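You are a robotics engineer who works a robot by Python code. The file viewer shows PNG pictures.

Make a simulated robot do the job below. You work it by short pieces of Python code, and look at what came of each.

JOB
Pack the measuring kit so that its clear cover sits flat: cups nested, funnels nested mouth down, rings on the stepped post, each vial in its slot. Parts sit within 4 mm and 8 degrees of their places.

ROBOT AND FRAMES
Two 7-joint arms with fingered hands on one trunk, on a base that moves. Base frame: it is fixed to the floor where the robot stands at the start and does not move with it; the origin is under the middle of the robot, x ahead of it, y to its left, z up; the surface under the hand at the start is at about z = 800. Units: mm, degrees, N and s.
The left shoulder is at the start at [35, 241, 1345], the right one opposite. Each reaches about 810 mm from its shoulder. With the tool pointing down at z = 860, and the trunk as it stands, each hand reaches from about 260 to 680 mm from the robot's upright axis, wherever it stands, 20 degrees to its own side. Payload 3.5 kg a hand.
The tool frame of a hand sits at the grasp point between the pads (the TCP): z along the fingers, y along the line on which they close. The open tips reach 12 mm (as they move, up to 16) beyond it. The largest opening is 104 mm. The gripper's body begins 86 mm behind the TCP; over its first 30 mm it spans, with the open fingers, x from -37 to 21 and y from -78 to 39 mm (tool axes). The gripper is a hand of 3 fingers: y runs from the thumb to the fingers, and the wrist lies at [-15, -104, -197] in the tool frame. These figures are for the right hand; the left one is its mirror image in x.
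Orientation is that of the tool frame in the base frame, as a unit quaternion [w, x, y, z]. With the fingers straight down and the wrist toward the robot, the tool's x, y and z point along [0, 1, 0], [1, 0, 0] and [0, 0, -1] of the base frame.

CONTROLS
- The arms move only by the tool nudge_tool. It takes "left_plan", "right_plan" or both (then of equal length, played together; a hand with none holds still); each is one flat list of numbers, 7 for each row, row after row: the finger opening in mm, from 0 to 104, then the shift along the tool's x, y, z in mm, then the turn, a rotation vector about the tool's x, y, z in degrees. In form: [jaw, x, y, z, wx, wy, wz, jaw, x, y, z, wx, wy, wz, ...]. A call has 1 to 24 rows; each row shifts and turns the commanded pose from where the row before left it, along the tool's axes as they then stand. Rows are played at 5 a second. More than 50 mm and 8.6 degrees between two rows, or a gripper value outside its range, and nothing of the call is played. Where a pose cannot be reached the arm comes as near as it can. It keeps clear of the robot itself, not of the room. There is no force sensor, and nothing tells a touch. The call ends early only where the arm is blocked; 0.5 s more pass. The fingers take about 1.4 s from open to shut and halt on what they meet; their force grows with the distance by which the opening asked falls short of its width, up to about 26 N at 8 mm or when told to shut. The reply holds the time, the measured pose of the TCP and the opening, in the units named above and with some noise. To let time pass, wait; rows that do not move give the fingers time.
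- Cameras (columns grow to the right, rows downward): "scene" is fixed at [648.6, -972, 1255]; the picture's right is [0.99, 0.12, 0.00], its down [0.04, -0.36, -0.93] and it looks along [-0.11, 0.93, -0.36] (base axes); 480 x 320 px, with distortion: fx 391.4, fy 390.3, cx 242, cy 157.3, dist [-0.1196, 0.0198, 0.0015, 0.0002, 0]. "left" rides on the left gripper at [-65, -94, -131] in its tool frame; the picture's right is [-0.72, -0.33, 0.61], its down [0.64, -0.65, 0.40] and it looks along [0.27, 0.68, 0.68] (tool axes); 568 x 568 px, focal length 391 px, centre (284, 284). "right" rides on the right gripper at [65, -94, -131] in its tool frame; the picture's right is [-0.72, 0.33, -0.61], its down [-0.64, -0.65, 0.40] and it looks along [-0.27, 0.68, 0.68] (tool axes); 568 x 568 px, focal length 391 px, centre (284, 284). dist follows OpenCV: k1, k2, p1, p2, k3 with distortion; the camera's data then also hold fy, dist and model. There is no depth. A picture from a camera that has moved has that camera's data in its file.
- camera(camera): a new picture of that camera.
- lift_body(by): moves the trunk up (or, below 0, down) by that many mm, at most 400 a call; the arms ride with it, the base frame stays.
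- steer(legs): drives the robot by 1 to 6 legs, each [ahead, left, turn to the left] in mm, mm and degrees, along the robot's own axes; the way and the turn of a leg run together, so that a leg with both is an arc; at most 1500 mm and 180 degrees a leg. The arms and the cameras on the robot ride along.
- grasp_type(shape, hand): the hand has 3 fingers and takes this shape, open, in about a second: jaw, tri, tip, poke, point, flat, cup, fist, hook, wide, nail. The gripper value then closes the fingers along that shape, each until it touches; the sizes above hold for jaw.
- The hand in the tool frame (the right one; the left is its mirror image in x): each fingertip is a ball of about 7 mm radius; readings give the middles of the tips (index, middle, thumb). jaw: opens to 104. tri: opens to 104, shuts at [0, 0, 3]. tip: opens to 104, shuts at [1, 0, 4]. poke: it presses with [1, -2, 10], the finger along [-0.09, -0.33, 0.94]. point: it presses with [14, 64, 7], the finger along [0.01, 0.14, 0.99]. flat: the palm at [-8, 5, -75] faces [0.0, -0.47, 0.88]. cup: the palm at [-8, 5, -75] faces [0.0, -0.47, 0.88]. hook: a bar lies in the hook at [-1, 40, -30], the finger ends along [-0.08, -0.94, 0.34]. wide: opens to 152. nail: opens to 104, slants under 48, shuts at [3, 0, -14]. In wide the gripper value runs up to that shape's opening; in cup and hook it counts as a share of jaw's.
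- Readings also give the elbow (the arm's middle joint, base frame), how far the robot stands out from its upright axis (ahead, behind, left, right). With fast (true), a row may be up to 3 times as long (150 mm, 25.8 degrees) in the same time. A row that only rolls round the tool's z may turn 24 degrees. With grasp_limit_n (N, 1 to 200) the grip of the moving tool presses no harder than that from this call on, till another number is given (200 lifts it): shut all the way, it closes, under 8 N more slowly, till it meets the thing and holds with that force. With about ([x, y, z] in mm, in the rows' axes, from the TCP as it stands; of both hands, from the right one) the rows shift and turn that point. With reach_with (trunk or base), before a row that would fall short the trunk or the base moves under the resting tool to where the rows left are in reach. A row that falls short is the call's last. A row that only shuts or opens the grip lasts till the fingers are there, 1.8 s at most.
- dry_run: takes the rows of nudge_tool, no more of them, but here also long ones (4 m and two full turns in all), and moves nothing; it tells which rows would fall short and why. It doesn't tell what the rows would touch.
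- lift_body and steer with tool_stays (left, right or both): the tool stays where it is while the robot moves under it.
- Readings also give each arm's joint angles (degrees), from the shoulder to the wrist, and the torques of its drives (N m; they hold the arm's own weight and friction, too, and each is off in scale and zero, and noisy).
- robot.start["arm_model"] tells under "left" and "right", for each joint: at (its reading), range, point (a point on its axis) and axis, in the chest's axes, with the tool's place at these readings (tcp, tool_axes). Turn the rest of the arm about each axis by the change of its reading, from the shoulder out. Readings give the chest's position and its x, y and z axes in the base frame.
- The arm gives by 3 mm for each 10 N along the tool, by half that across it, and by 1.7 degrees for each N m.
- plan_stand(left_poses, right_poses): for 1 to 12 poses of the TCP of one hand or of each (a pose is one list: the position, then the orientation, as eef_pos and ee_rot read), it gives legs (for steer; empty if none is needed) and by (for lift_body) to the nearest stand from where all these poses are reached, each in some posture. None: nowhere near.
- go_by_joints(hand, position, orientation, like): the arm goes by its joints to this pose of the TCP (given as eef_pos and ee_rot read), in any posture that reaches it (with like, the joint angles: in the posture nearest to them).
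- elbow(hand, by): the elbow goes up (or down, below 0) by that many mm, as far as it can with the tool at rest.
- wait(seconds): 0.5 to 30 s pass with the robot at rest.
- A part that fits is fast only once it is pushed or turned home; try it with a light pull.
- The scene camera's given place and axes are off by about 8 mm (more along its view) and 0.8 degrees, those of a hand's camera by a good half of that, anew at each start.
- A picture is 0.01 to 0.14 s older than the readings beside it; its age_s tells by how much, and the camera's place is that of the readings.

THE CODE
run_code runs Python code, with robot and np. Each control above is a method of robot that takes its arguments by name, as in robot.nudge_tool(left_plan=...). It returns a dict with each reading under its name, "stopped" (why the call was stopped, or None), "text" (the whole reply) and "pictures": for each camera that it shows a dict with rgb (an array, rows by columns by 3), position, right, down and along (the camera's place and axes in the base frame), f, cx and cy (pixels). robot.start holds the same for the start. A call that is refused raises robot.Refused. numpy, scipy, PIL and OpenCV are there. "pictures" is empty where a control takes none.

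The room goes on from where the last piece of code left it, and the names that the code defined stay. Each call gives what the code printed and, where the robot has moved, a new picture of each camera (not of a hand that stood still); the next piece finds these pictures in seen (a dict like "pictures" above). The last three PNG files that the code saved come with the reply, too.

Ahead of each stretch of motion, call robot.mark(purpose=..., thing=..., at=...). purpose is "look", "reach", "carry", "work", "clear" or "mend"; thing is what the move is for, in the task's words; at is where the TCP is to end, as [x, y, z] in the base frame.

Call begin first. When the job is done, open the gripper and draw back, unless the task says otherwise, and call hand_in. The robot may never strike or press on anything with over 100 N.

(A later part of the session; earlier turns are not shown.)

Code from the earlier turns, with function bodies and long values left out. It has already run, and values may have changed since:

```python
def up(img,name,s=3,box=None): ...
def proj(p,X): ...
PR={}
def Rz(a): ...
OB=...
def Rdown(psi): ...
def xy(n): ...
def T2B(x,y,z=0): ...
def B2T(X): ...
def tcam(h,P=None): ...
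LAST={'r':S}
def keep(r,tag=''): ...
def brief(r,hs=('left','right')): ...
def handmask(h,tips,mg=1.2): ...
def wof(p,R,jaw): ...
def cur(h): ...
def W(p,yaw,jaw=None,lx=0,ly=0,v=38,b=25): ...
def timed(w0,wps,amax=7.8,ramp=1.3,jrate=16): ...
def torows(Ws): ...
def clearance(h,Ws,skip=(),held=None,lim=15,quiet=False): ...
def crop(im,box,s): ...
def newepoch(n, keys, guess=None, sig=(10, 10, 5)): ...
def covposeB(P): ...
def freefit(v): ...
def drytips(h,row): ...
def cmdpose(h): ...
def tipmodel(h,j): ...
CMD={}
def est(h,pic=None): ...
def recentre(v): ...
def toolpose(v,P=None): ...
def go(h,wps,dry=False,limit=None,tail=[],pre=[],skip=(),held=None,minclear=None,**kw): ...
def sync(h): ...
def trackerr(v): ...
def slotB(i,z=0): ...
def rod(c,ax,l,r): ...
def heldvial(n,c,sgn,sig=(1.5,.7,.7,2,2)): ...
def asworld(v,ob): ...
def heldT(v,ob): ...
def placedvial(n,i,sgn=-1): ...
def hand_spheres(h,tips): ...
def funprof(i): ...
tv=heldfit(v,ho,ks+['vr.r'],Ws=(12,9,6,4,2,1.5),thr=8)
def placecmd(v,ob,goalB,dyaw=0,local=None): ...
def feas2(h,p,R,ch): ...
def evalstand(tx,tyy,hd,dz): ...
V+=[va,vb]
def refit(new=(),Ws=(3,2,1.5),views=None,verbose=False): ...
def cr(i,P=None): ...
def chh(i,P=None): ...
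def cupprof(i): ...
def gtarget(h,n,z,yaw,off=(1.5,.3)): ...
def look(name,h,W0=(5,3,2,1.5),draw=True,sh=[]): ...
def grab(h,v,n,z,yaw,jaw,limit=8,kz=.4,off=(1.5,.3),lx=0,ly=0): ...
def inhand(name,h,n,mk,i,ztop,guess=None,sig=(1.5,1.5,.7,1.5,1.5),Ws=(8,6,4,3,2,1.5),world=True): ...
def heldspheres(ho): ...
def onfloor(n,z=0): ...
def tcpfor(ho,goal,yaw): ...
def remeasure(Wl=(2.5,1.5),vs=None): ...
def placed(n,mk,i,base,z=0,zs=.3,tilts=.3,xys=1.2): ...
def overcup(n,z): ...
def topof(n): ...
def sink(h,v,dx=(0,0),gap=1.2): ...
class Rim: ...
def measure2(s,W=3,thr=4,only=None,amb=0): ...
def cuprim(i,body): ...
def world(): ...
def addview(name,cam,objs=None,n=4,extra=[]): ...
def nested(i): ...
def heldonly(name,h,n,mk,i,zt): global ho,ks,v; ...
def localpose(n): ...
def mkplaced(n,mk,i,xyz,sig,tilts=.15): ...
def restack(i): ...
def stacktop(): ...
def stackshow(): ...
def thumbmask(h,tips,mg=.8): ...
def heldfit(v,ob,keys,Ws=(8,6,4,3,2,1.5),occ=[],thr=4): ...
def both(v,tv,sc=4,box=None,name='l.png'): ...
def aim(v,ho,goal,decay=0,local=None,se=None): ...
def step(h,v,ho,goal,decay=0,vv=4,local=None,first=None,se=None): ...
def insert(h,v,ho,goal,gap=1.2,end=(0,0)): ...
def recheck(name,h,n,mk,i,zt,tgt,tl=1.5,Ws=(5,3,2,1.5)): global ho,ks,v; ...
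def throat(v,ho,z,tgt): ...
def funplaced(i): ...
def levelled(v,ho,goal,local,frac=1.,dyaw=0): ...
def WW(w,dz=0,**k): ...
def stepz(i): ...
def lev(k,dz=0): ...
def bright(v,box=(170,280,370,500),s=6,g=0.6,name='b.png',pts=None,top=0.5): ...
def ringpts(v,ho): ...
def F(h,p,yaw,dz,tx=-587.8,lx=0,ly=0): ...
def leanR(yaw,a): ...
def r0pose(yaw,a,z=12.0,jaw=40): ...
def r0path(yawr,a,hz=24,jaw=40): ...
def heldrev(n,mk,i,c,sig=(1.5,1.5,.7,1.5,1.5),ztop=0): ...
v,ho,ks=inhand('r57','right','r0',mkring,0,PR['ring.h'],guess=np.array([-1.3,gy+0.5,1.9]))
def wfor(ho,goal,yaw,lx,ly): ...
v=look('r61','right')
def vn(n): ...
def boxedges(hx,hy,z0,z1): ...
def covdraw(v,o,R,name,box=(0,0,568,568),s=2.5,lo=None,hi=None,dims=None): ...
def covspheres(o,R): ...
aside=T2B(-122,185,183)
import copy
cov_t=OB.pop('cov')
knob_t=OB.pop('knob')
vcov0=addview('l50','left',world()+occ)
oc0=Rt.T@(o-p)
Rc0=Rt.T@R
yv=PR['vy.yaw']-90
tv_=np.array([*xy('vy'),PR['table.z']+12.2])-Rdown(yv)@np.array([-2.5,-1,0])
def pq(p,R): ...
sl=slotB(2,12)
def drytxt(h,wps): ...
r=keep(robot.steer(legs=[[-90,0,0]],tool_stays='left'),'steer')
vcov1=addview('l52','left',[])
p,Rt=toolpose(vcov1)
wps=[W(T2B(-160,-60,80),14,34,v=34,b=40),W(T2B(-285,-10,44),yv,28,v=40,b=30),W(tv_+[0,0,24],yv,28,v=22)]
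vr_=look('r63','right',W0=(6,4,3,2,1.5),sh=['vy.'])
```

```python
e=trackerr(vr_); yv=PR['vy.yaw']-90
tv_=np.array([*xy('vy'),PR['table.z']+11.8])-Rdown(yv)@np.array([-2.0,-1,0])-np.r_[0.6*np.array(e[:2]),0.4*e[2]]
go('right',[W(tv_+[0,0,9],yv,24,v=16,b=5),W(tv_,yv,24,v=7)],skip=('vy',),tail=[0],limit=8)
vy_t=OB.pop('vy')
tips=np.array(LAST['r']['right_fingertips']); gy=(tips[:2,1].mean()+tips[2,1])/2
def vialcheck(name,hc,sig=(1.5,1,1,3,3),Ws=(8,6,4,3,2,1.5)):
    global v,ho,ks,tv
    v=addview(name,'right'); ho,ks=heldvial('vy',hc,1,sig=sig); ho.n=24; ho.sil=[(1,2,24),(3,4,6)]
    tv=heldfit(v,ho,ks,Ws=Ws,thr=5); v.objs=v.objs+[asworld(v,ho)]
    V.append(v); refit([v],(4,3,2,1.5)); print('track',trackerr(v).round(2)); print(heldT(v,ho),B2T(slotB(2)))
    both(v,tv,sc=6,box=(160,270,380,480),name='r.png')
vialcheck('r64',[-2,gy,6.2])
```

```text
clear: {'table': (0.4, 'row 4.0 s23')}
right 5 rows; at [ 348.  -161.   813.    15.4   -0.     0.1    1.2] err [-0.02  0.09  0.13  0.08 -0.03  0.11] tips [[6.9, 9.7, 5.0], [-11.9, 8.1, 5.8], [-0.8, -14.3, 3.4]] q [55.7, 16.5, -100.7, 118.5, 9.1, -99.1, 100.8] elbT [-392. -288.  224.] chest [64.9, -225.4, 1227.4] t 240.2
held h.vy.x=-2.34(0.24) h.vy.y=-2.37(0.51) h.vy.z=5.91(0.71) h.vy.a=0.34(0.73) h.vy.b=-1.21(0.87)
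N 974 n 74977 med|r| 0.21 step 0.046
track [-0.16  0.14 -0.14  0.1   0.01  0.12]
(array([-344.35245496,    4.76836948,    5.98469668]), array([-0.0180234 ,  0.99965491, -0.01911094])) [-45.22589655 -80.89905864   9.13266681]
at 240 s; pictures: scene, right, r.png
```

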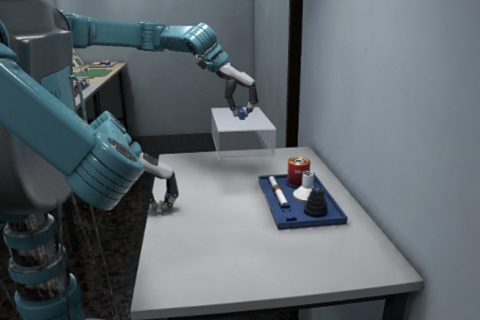

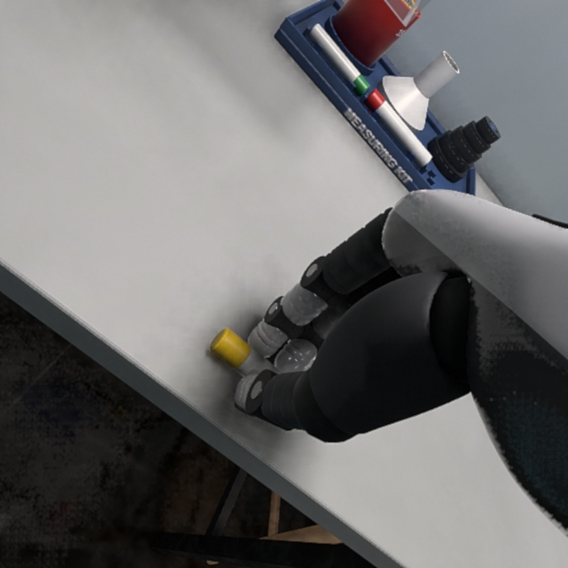

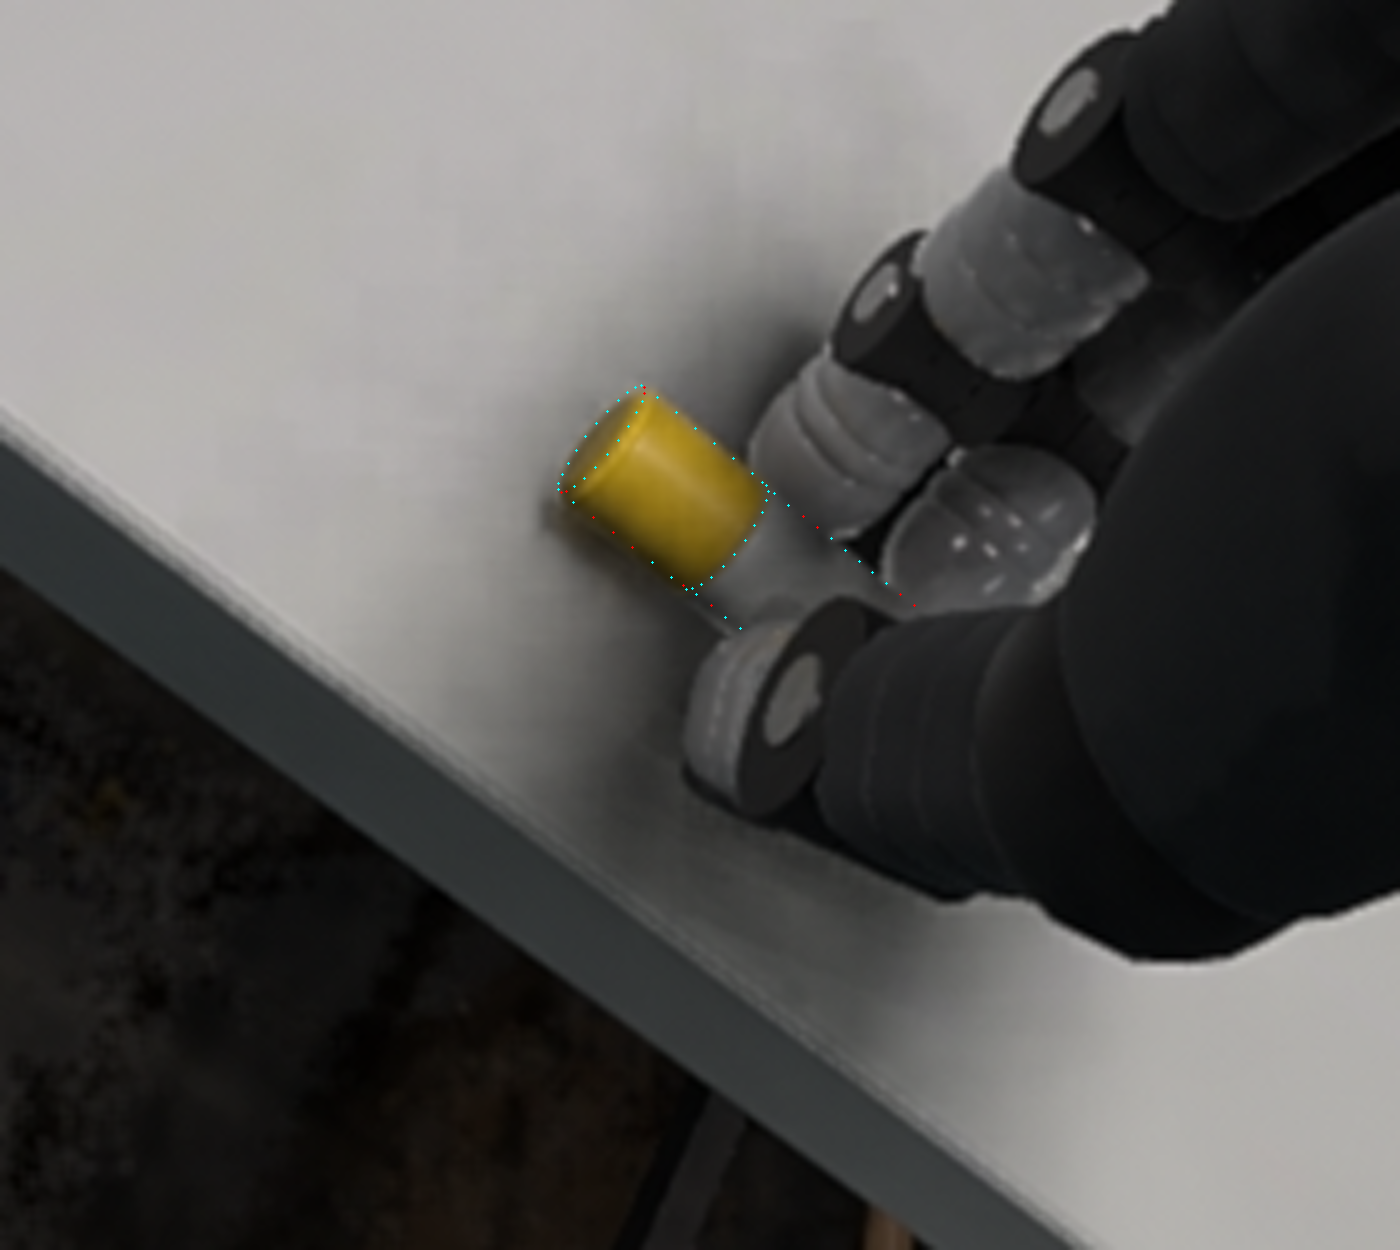

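```python
hcv=np.array([-2.3,-2.4,6.2]); held=rod(hcv,[1,0,0],54.3,5.6)
ty=PR['tray.yaw']; Rv=leanR(ty,10); c=CMD['right']
def vpose(dz): return wof(slotB(2,0.85+5.5+dz)-Rv@hcv,Rv,0)
w=vpose(15)
wps=[W(c[:3]+Rz(14)@[4,0,22],yv,v=14,b=14),WW(wof(T2B(-170,-50,62),leanR(ty,6),0),0,v=36,b=40),WW(w,14,v=30,b=12),WW(w,0,v=10)]
robot.mark(purpose="carry",thing="yellow vial",at=[float(a) for a in vpose(3)[:3]])
go('right',wps,held=held,minclear=4)
vialcheck('r65',hcv)
```

```text
clear: {'slots': (9.1, 'row 13.0 s95'), 'vr': (7.4, 'row 13.0 s95'), 'r2': (14.4, 'row 13.0 s11'), 'r1': (11.5, 'row 13.0 s7'), 'r0': (13.0, 'row 12.5 s7'), 'table': (0.2, 'row 0.0 s88')}
right 13 rows; at [ 657.5 -170.6  837.2   14.   -10.1    0.1    4.4] err [-0.3   1.36 -0.61 -0.02 -0.08  0.09] tips [[7.0, 8.6, 4.5], [-12.0, 9.7, 4.2], [0.1, -13.2, 2.5]] q [70.4, 19.9, -89.8, 74.1, 20.6, -55.9, 77.9] elbT [-348. -303.  296.] chest [65.5, -224.8, 1226.0] t 243.2
held h.vy.x=-2.13(0.25) h.vy.y=-2.59(0.50) h.vy.z=5.76(0.70) h.vy.a=-1.47(0.75) h.vy.b=-1.02(0.92)
N 980 n 75499 med|r| 0.21 step 0.046
track [ 0.1   0.78 -0.13 -0.05 -0.06  0.09]
(array([-45.21922235, -79.98708668,  30.80080334]), array([-0.02128589,  0.99956518, -0.02040492])) [-45.2283942  -80.89938147   9.13104207]
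at 243 s; pictures: scene, right, r.png
```

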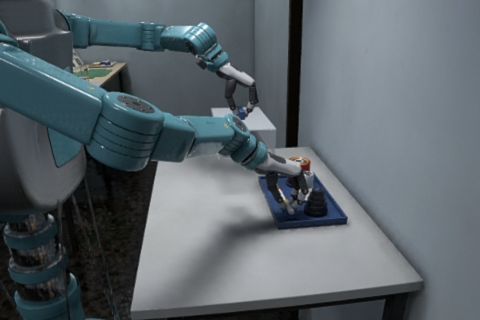

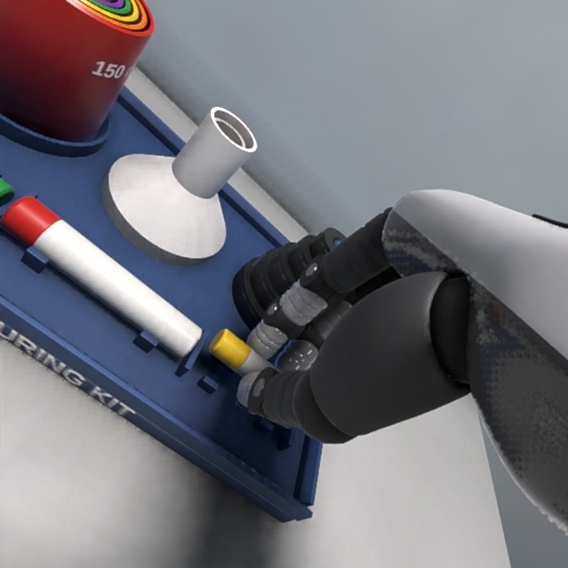

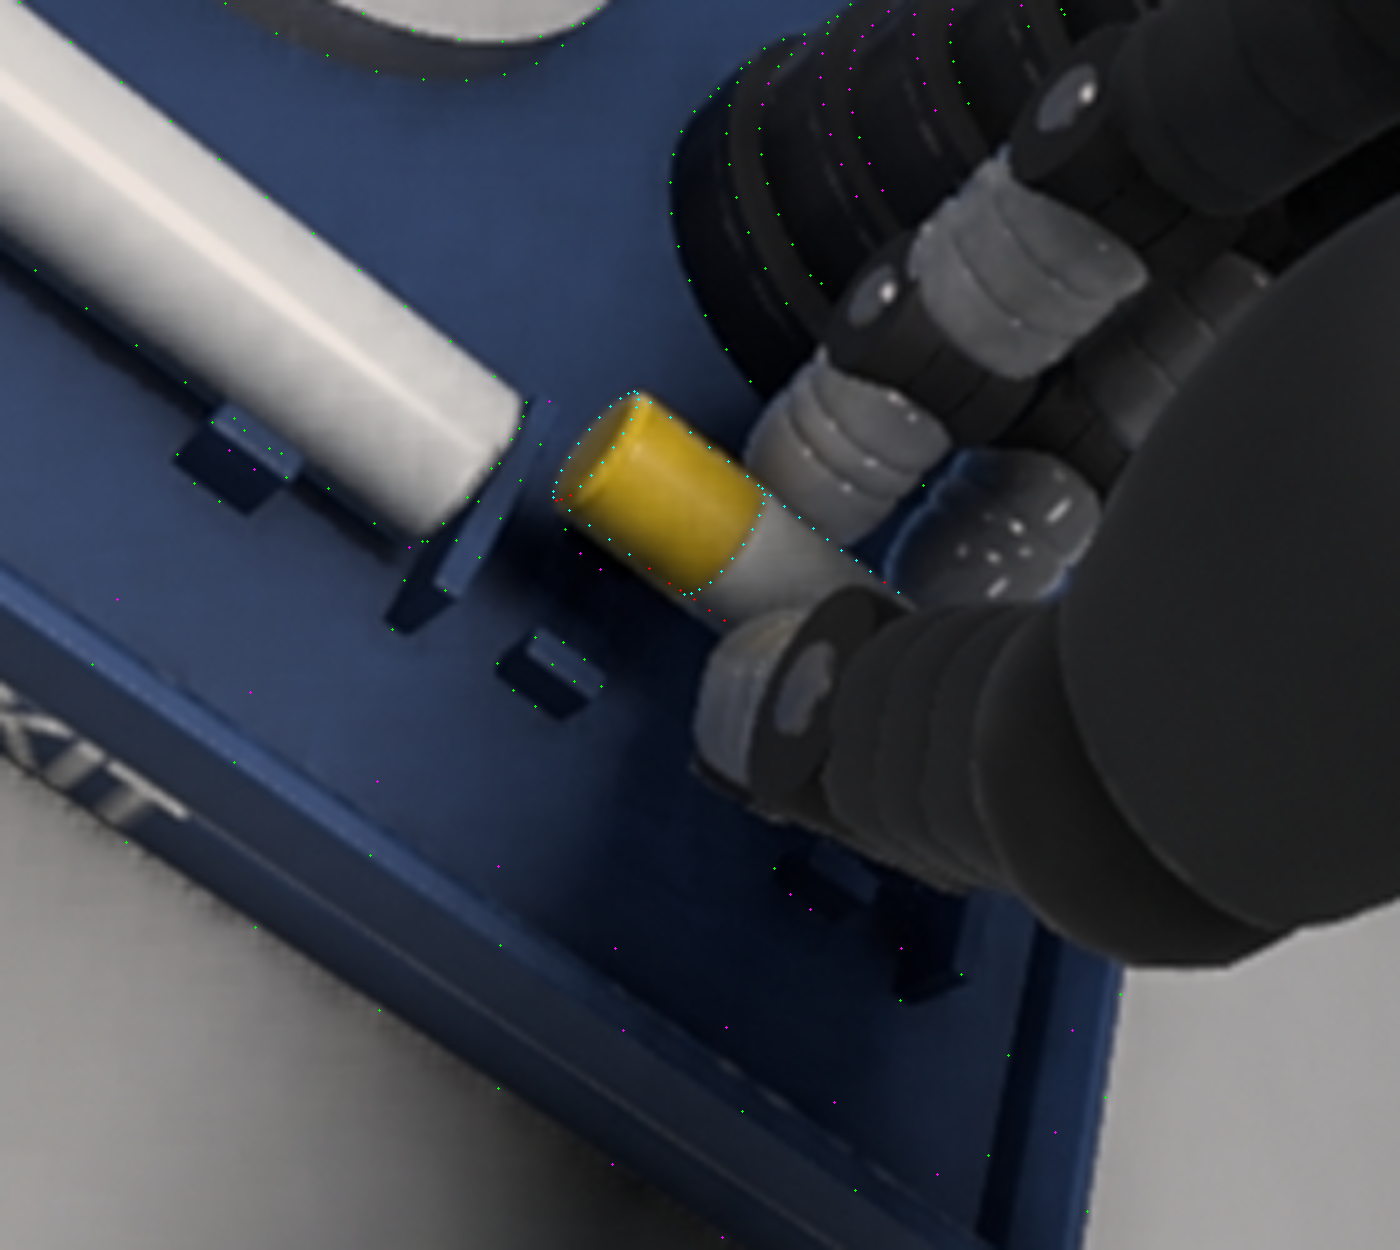

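```python
c=CMD['right']
p1=c[:3]+Rz(ty)@np.array([0,-0.55,-3]); p2=p1+[0,0,-9.4]
go('right',[W(p1,c[3]-0.8,lx=c[4],ly=c[5],v=3,b=1),W(p2,c[3]-0.8,lx=c[4],ly=c[5],v=4)],held=held)
vialcheck('r66',[PR[k] for k in ks[:3]],sig=(1,1,.7,2,2),Ws=(5,3,2,1.5))
```

```text
clear: {'tray': (3.0, 'row 5.0 s79'), 'post': (14.6, 'row 5.0 s7'), 'slots': (1.1, 'row 5.0 s88'), 'vr': (6.7, 'row 2.5 s95'), 'r4': (14.1, 'row 5.0 s15'), 'r3': (12.4, 'row 5.0 s12'), 'r2': (6.9, 'row 5.0 s7'), 'r1': (7.7, 'row 4.0 s7'), 'r0': (11.8, 'row 2.0 s7'), 'table': (12.1, 'row 5.0 s79')}
right 5 rows; at [ 658.9 -171.5  825.4   13.2  -10.1    0.1    4.4] err [ 0.97  0.93 -0.05 -0.02 -0.1   0.12] tips [[7.0, 8.6, 4.5], [-12.0, 9.7, 4.2], [0.1, -13.2, 2.5]] q [69.1, 18.8, -89.7, 71.7, 19.2, -55.1, 78.8] elbT [-350. -296.  285.] chest [65.5, -224.8, 1225.9] t 244.4
held h.vy.x=-2.38(0.28) h.vy.y=-2.84(0.44) h.vy.z=5.87(0.59) h.vy.a=1.23(0.85) h.vy.b=-1.94(1.13)
N 986 n 75949 med|r| 0.21 step 0.046
track [ 0.61  1.33  0.21  0.05 -0.07  0.13]
(array([-44.83732644, -80.34583045,  18.56981865]), array([ 0.03980769,  0.99882959, -0.02747373])) [-45.22704702 -80.90212119   9.12979746]
at 244 s; pictures: scene, right, r.png
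```

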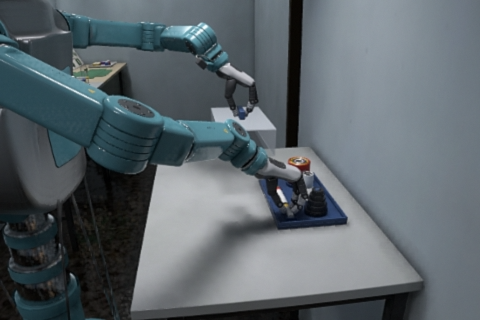

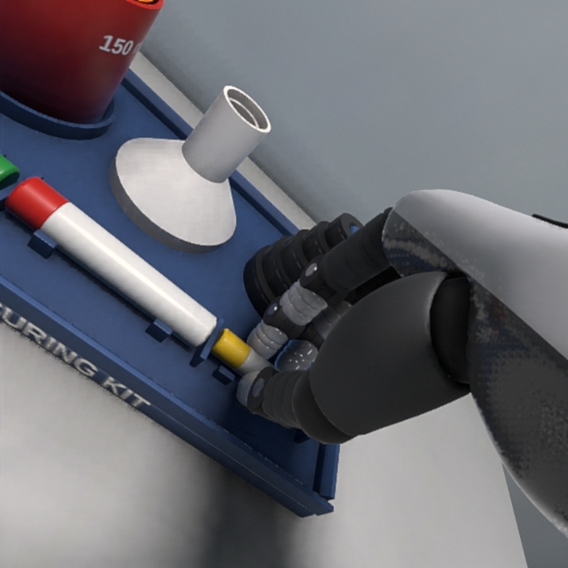

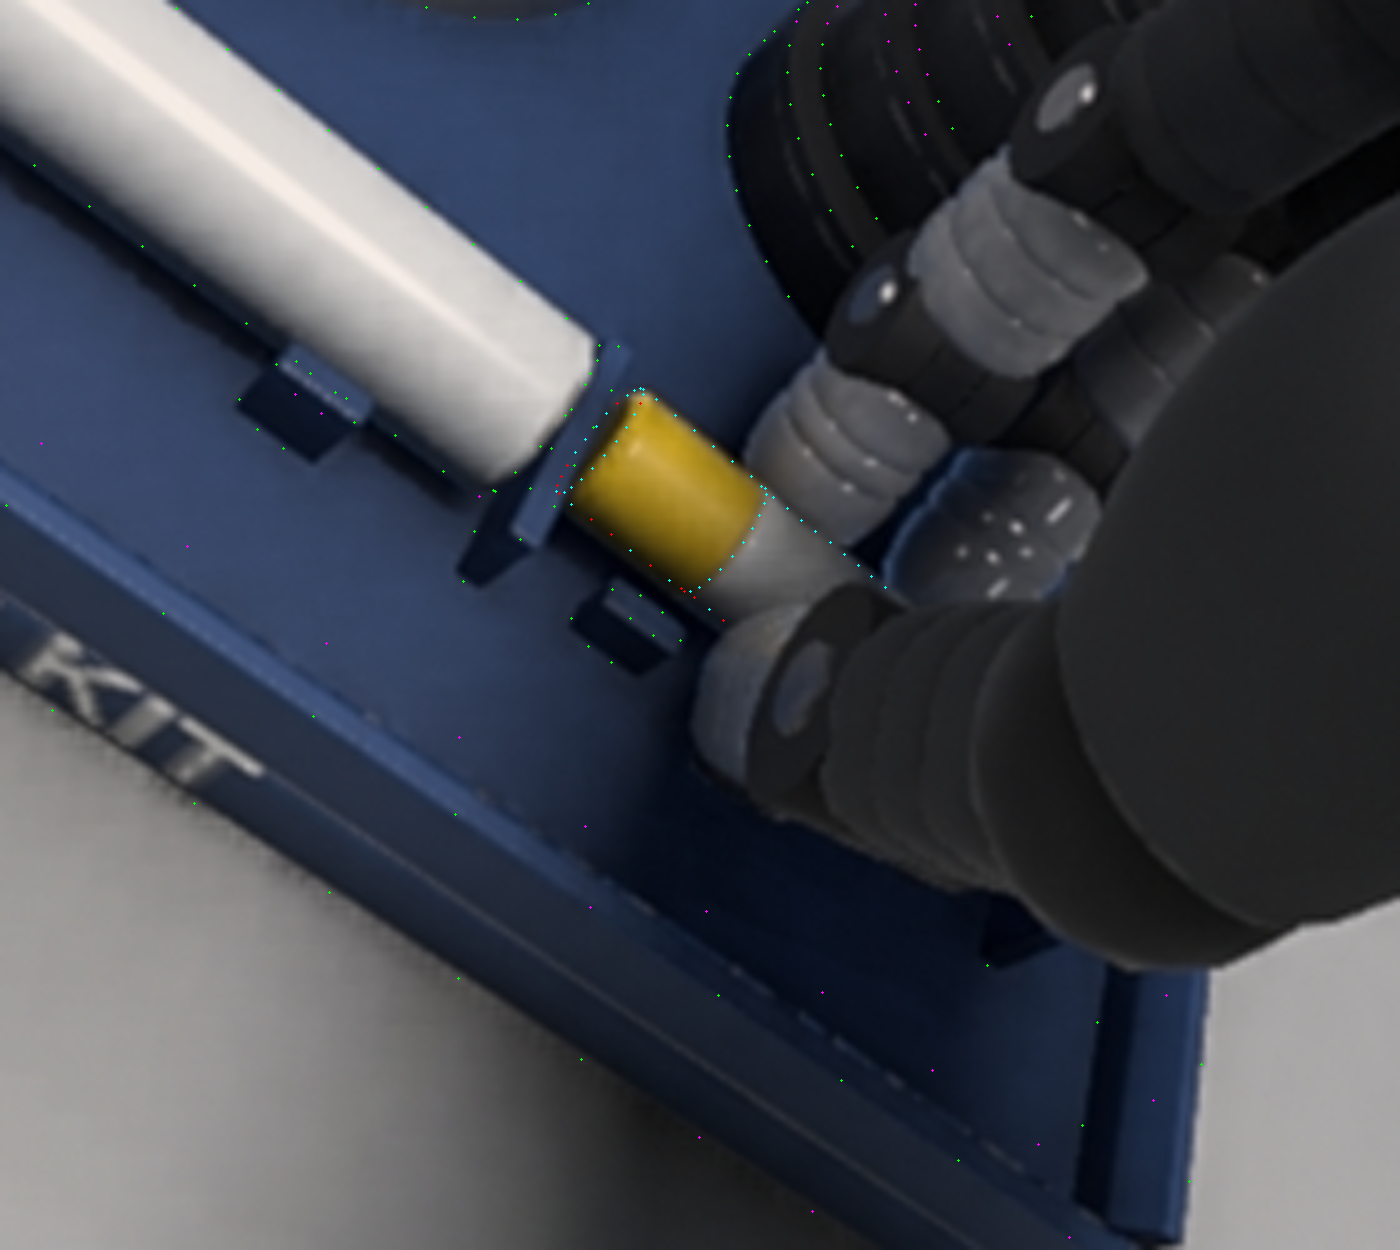

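```python
c=CMD['right']
robot.mark(purpose="clear",thing="yellow vial",at=[float(a) for a in T2B(-190,-170,70)])
go('right',[],tail=[20])
placedvial('vy',2,1)
v=look('r67','right',draw=False,sh=['p.vy.'])
v.draw('r.png',6,(150,260,380,480))
tc=tcam('right',PR); mask=handmask('right',LAST['r']['right_fingertips'])
pts=[T2B(x,y,18) for x,y in ((-80,130),(-80,65),(-80,0),(-80,-65),(-80,-130),(0,-130),(80,-130))]+[T2B(x,y,90) for x,y in ((-73,123),(-73,0),(-73,-123),(73,-123))]
def seenfrom(p,yaw):
    R=Rdown(yaw); X=(np.array(pts)-p)@R; q=np.asarray(proj(tc,X))[:,:2]
    return [int(0<=a<568 and 0<=b<568 and not mask[int(b),int(a)]) for a,b in q],q.round().astype(int).tolist()
print(mask.dtype,mask[100,100],mask[400,480])
for tx,ty_,tz,yw in ((-170,-170,50,14),(-190,-170,70,14),(-190,-170,70,25),(-200,-140,70,14),(-150,-200,70,25),(-220,-160,80,20),(-180,-200,90,30)):
    print((tx,ty_,tz,yw),seenfrom(T2B(tx,ty_,tz),yw))
```

```text
right 1 rows; at [ 659.1 -171.7  825.9   13.2  -10.1    0.1   21.2] err [ 1.12  0.73  0.45 -0.03 -0.1   0.11] tips [[6.3, 16.8, 4.1], [-10.9, 16.9, 4.3], [0.5, -19.8, 2.6]] q [69.1, 18.8, -89.7, 71.8, 19.3, -55.1, 78.8] elbT [-350. -296.  285.] chest [65.4, -224.8, 1226.0] t 245.8
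N 995 n 76424 med|r| 0.211 step 0.314
track [ 0.89  1.08  0.38  0.04 -0.07  0.11]
p.vy. x=-43.82(0.30) y=-80.40(0.21) yaw=91.51(1.00)
uint8 0 1
(-170, -170, 50, 14) ([0, 0, 1, 1, 1, 1, 1, 0, 0, 1, 1], [[-197, -183], [-56, -53], [61, 55], [160, 146], [244, 224], [286, 166], [315, 127], [-197, -422], [114, -87], [318, 134], [370, 59]])
(-190, -170, 70, 14) ([0, 0, 1, 1, 1, 1, 1, 0, 0, 1, 1], [[-143, -129], [-23, -19], [78, 74], [164, 154], [240, 223], [279, 170], [307, 133], [-128, -312], [126, -44], [304, 144], [355, 72]])
(-190, -170, 70, 25) ([0, 1, 1, 1, 1, 1, 1, 0, 0, 1, 1], [[-4, -83], [70, 6], [140, 89], [205, 167], [266, 239], [311, 199], [344, 171], [36, -214], [197, -8], [334, 168], [396, 117]])
(-200, -140, 70, 14) ([0, 1, 1, 1, 1, 1, 1, 0, 1, 1, 1], [[-67, -76], [38, 22], [129, 106], [208, 180], [276, 244], [308, 190], [330, 151], [-35, -231], [185, 4], [343, 174], [381, 96]])
(-150, -200, 70, 25) ([0, 0, 1, 1, 1, 1, 1, 0, 0, 1, 1], [[-119, -144], [-29, -39], [55, 58], [132, 147], [204, 230], [266, 187], [309, 158], [-100, -317], [102, -65], [270, 145], [360, 97]])
(-220, -160, 80, 20) ([0, 1, 1, 1, 1, 1, 1, 0, 1, 1, 1], [[-1, -67], [78, 17], [149, 94], [214, 164], [273, 229], [310, 187], [336, 157], [38, -190], [202, 4], [336, 162], [384, 105]])
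(-180, -200, 90, 30) ([0, 1, 1, 1, 1, 1, 1, 0, 0, 1, 1], [[-3, -74], [58, 7], [117, 85], [174, 160], [228, 233], [284, 201], [324, 178], [33, -189], [166, -6], [289, 163], [371, 127]])
at 246 s; pictures: scene, right, r.png
```

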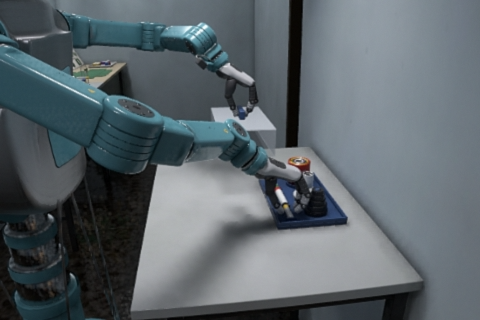

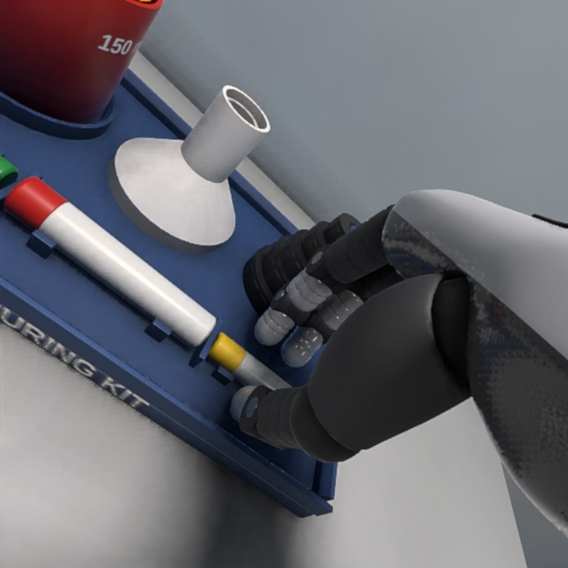

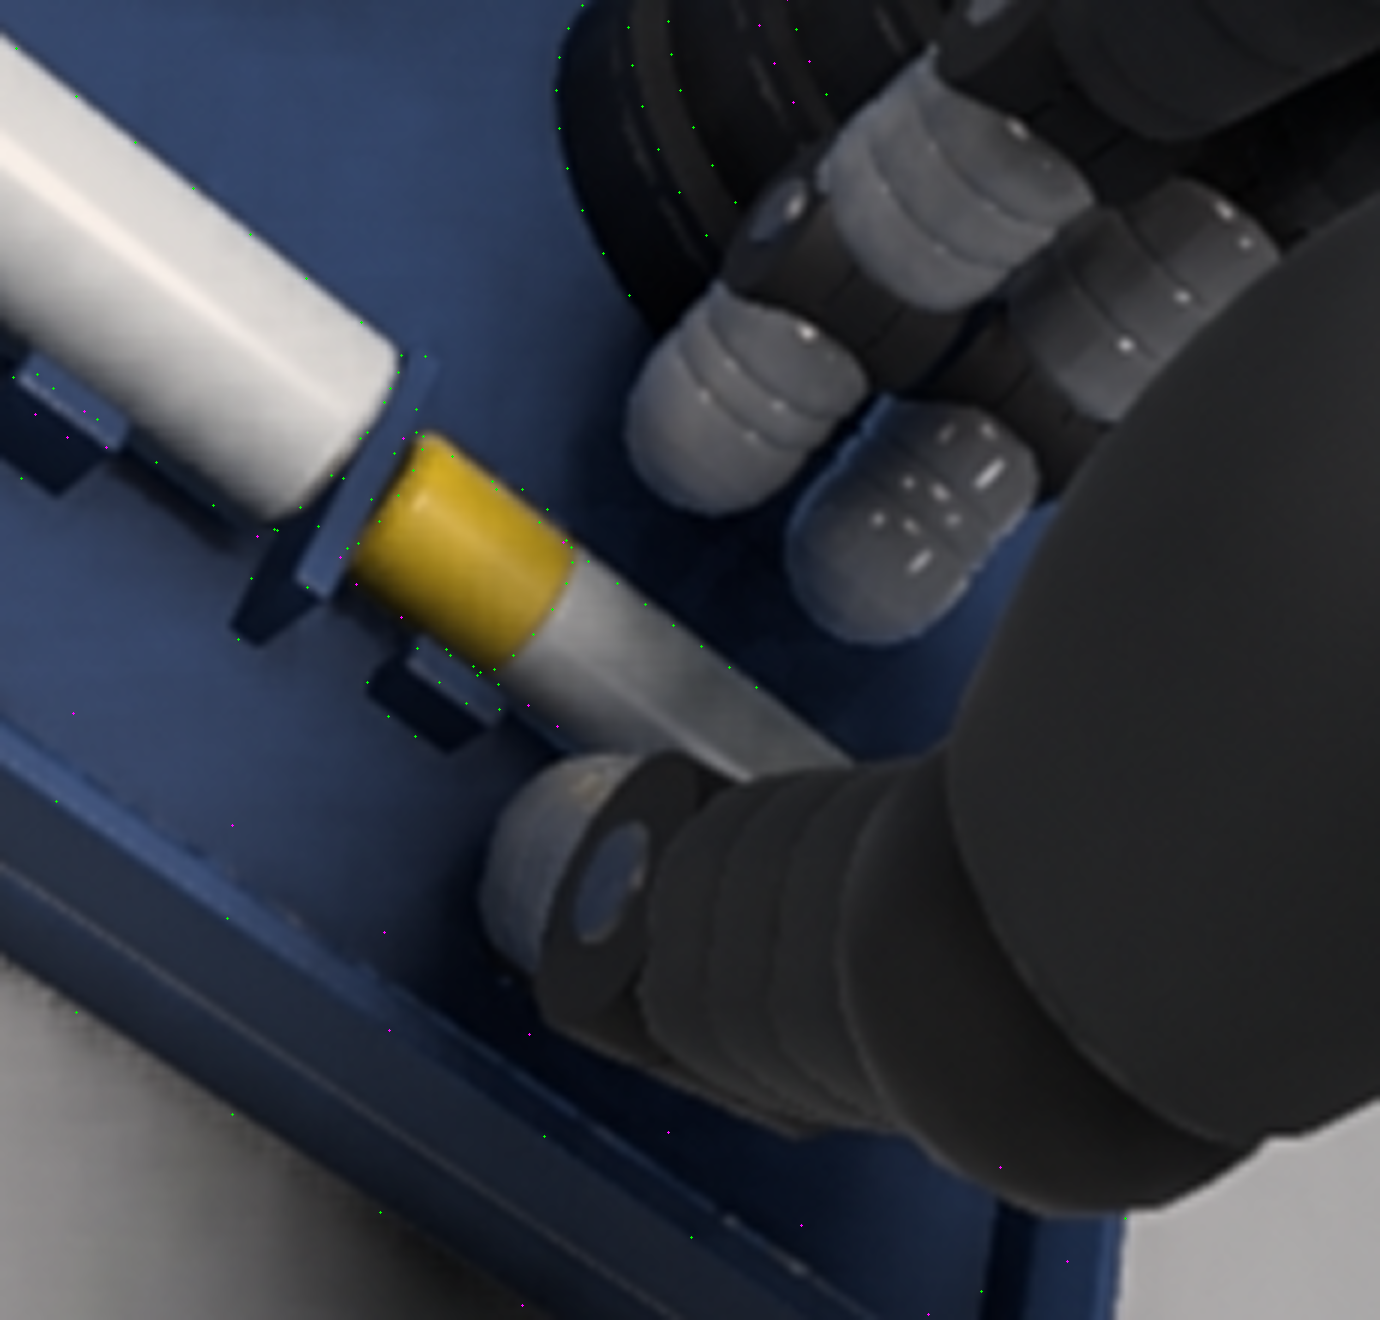

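```python
def seenR(p,R):
    X=(np.array(pts)-p)@R; q=np.asarray(proj(tc,X))[:,:2]
    return [int(0<=a<568 and 0<=b<568 and not mask[int(b),int(a)]) for a,b in q],q.round().astype(int).tolist()
for tx,ty_,tz,yw,a in ((-200,-140,70,22,10),(-210,-130,70,22,10),(-200,-150,70,28,10),(-220,-120,60,20,10)):
    print((tx,ty_,tz,yw,a),seenR(T2B(tx,ty_,tz),leanR(yw,a)))
c=CMD['right']
wr=wof(T2B(-205,-135,68),leanR(22,10),40)
wps=[W(c[:3]+Rz(ty)@[-4,0,26],c[3],20,lx=c[4],ly=c[5],v=14,b=12),WW(wr,0,v=34)]
Ws=go('right',wps,dry=True)
```

```text
(-200, -140, 70, 22, 10) ([0, 1, 1, 1, 1, 1, 1, 0, 1, 1, 1], [[-3, -20], [74, 64], [145, 141], [210, 212], [270, 278], [299, 238], [320, 210], [55, -125], [210, 58], [338, 211], [368, 162]])
(-210, -130, 70, 22, 10) ([0, 1, 1, 1, 0, 1, 1, 0, 1, 1, 1], [[23, -4], [96, 76], [163, 150], [226, 218], [283, 281], [309, 241], [328, 214], [82, -103], [228, 71], [350, 218], [375, 168]])
(-200, -150, 70, 28, 10) ([0, 1, 1, 1, 1, 1, 1, 0, 1, 1, 1], [[40, -16], [102, 63], [161, 138], [218, 210], [272, 278], [307, 245], [331, 222], [100, -109], [227, 60], [343, 214], [380, 177]])
(-220, -120, 60, 20, 10) ([0, 1, 1, 1, 0, 1, 1, 0, 1, 1, 1], [[35, -8], [111, 72], [180, 146], [243, 213], [300, 274], [321, 234], [336, 205], [97, -110], [246, 66], [368, 210], [384, 159]])
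clear: {'tray': (1.6, 'row 0.0 s79'), 'post': (11.8, 'row 0.0 s9'), 'slots': (5.3, 'row 0.0 s79'), 'r4': (9.9, 'row 0.0 s18'), 'r3': (8.4, 'row 0.0 s13'), 'r2': (3.8, 'row 0.0 s10'), 'r1': (3.6, 'row 0.0 s7'), 'r0': (7.9, 'row 0.0 s7'), 'vy': (4.8, 'row 0.0 s79'), 'table': (10.8, 'row 0.0 s79')}
DRY 8 every row is in reach
at 246 s; pictures: scene
```

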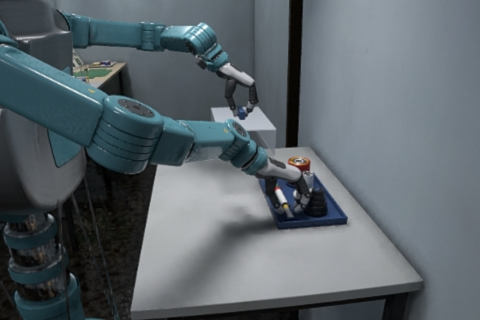

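```python
robot.mark(purpose="clear",thing="yellow vial",at=[float(a) for a in wr[:3]])
go('right',wps)
vr_=look('r68','right',draw=False,sh=['p.vy.','p.vr.','p.vg.','tray.'])
vr_.draw('r.png',3.4,(0,0,400,330))
up(vr_.pic['rgb'],'r2.png',3.4,(0,0,400,330))
```

```text
clear: {'tray': (1.6, 'row 0.0 s79'), 'post': (11.8, 'row 0.0 s9'), 'slots': (5.3, 'row 0.0 s79'), 'r4': (9.9, 'row 0.0 s18'), 'r3': (8.4, 'row 0.0 s13'), 'r2': (3.8, 'row 0.0 s10'), 'r1': (3.6, 'row 0.0 s7'), 'r0': (7.9, 'row 0.0 s7'), 'vy': (4.8, 'row 0.0 s79'), 'table': (10.8, 'row 0.0 s79')}
right 8 rows; at [ 514.9 -266.   867.2   21.9  -10.1   -1.5   20.3] err [-0.38 -0.36 -1.61 -0.06 -0.18 -0.13] tips [[6.3, 16.8, 4.1], [-10.9, 16.9, 4.3], [0.1, -18.6, 3.6]] q [67.1, 46.5, -95.1, 121.8, 10.4, -70.2, 84.3] elbT [-416. -425.  308.] chest [63.7, -224.1, 1226.0] t 247.8
N 1001 n 77376 med|r| 0.212 step 0.067
track [-0.53 -0.4  -1.63 -0.09 -0.18 -0.15]
p.vy. x=-43.42(0.19) y=-80.39(0.14) yaw=91.45(0.59)
p.vr. x=-45.52(0.03) y=-5.65(0.03) yaw=90.13(0.03)
p.vg. x=-45.97(0.03) y=77.00(0.04) yaw=-90.08(0.03)
tray. x=681.44(0.14) y=-85.02(0.08) yaw=14.02(0.02) hx=79.93(0.03) hy=129.92(0.04) h=17.89(0.04) t=5.21(0.02) fl=9.13(0.03)
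at 248 s; pictures: scene, right, r.png, r2.png
```

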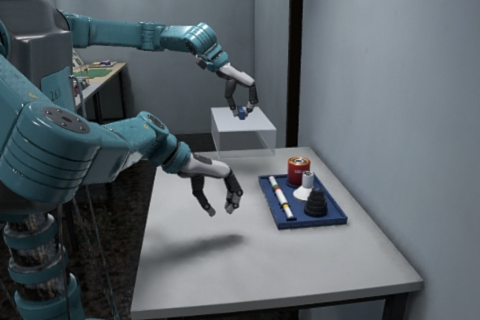

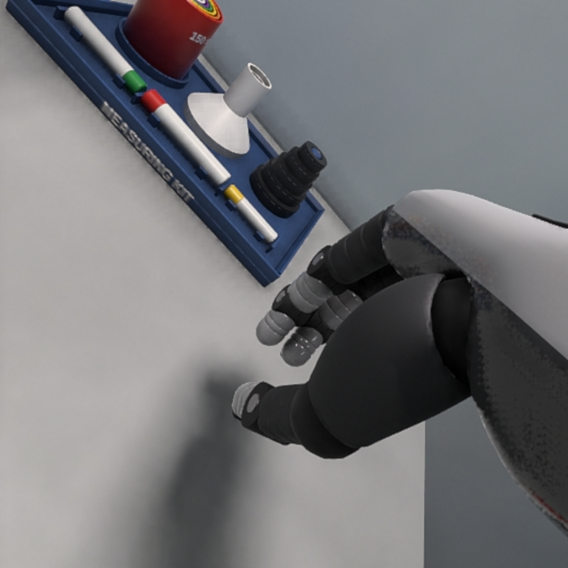

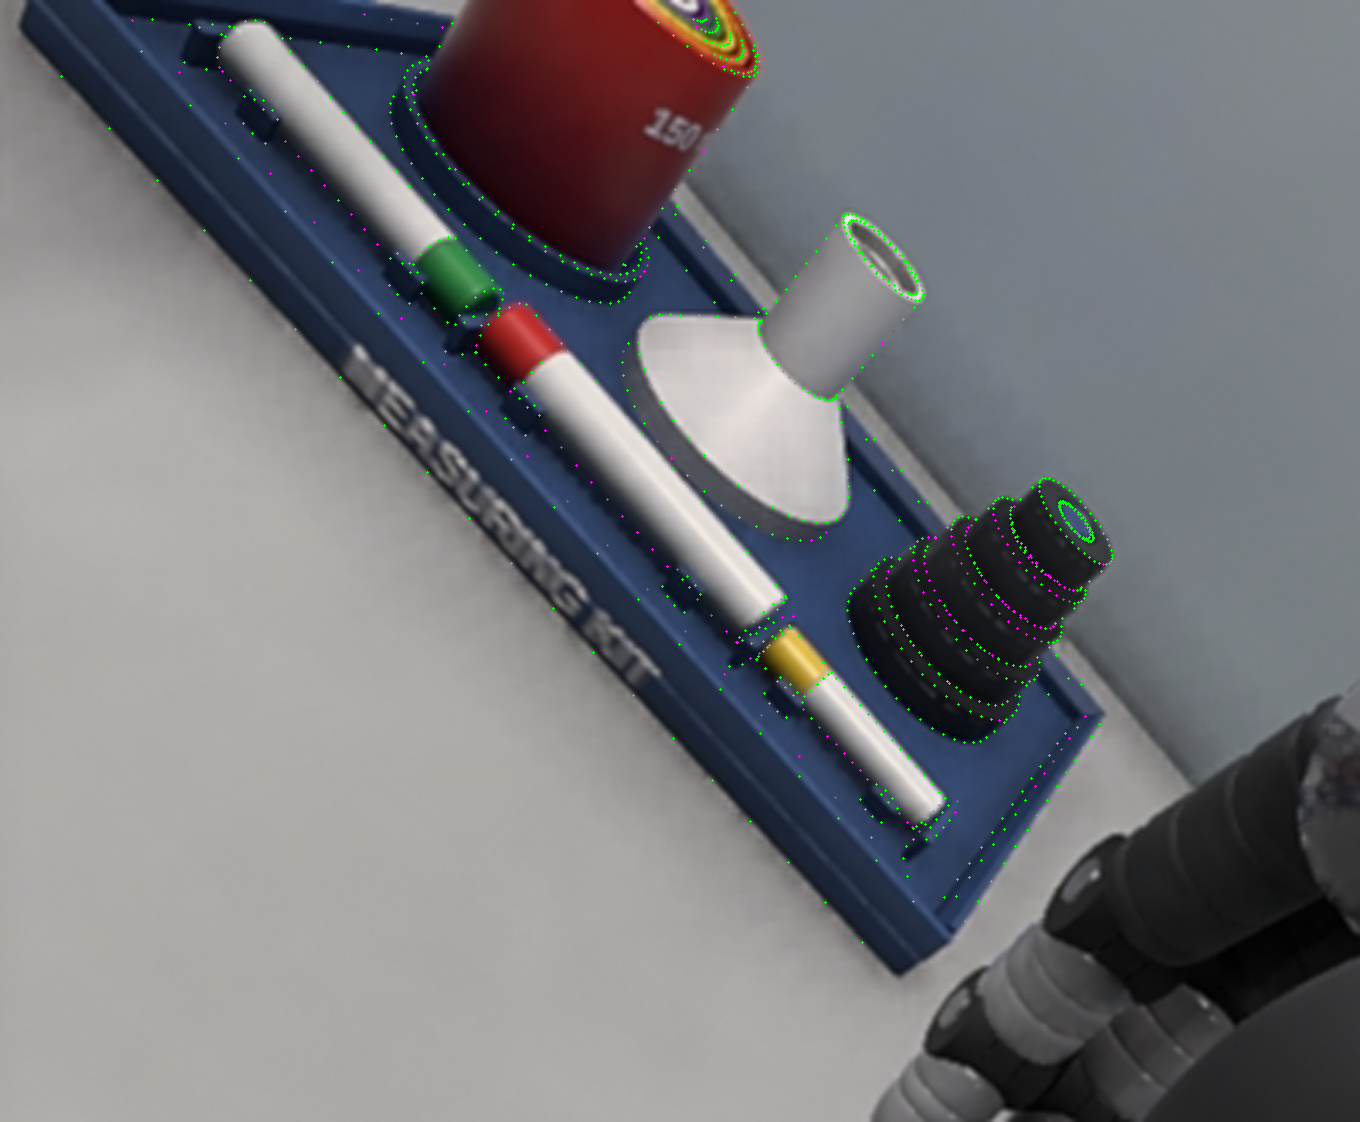

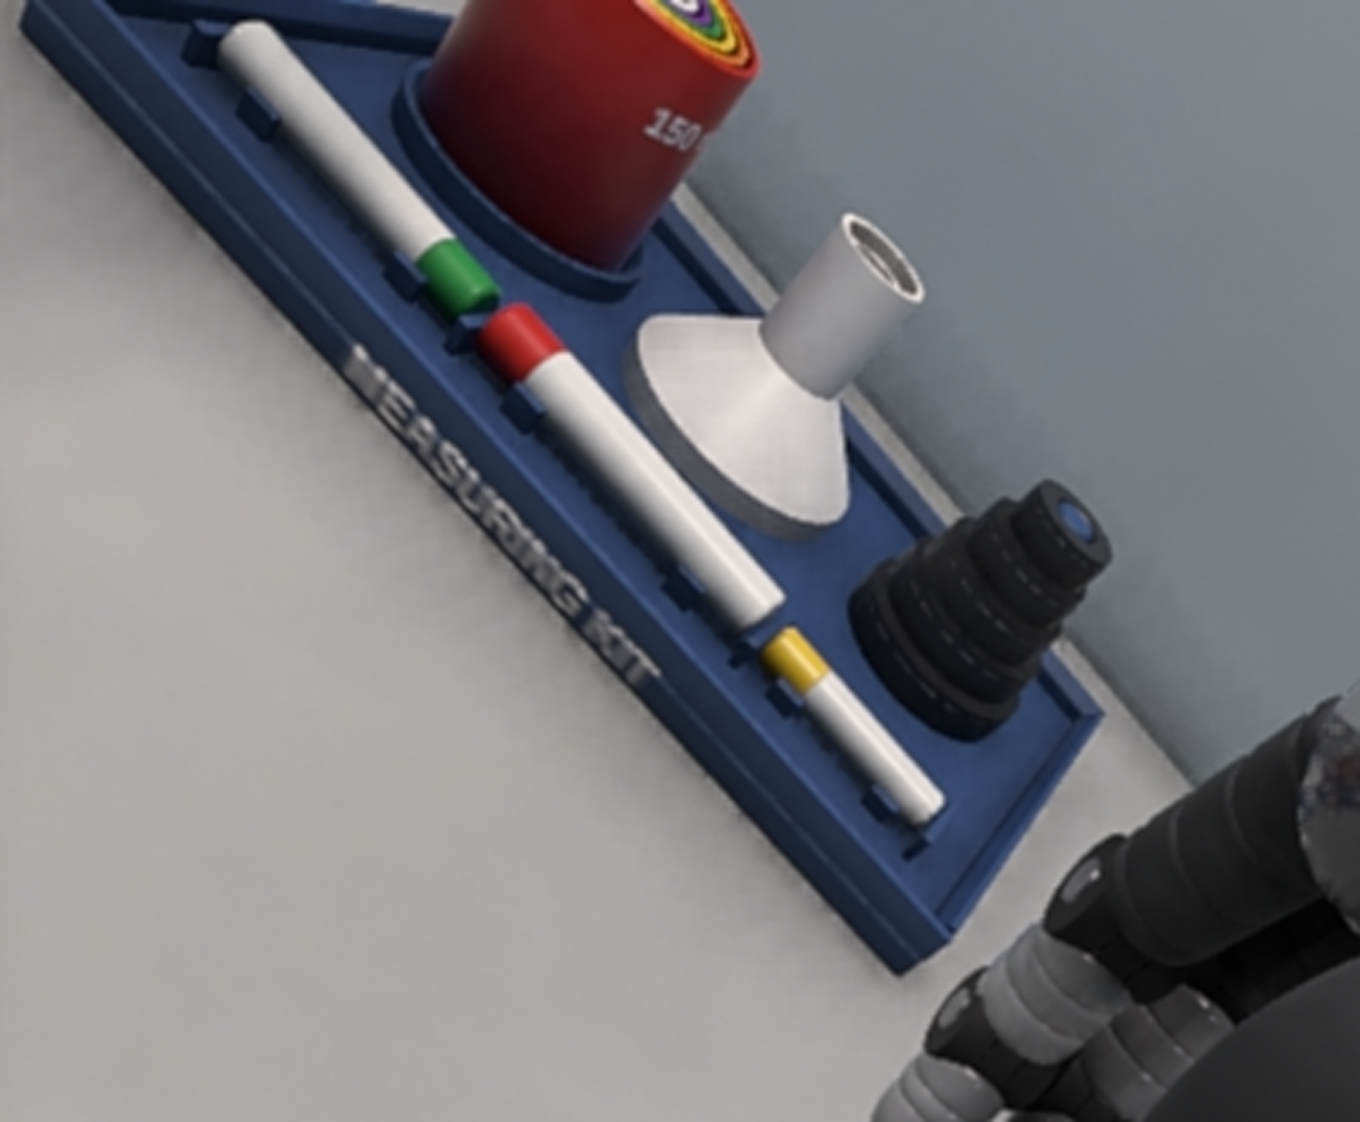

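```python
print({k:round(float(PR[k]),1) for k in PR if k.startswith('c5') or k.startswith('seat')})
vcov1=addview('l53','left',[],n=6)
p,Rt=toolpose(vcov1)
covdraw(vcov1,p+Rt@oc0,Rt@Rc0,'c1.png',box=(330,90,568,340),s=5.5,lo=120,hi=225)
covdraw(vcov1,p+Rt@oc0,Rt@Rc0,'c2.png',box=(120,400,568,568),s=3.2,lo=140,hi=235)
covdraw(vcov0,toolpose(vcov0)[0]+toolpose(vcov0)[1]@oc0,toolpose(vcov0)[1]@Rc0,'c3.png',box=(330,90,568,340),s=5.5,lo=120,hi=225)
```

```text
{'seat.x': 21.7, 'seat.y': 80.0, 'seat.ri': 32.1, 'seat.ro': 34.2, 'seat.h': 7.6, 'c5.x': 491.6, 'c5.y': -392.1, 'c5.r': 29.9, 'c5.h': 65.1, 'c5.rb': 29.9}
at 248 s; pictures: c1.png, c2.png, c3.png
```

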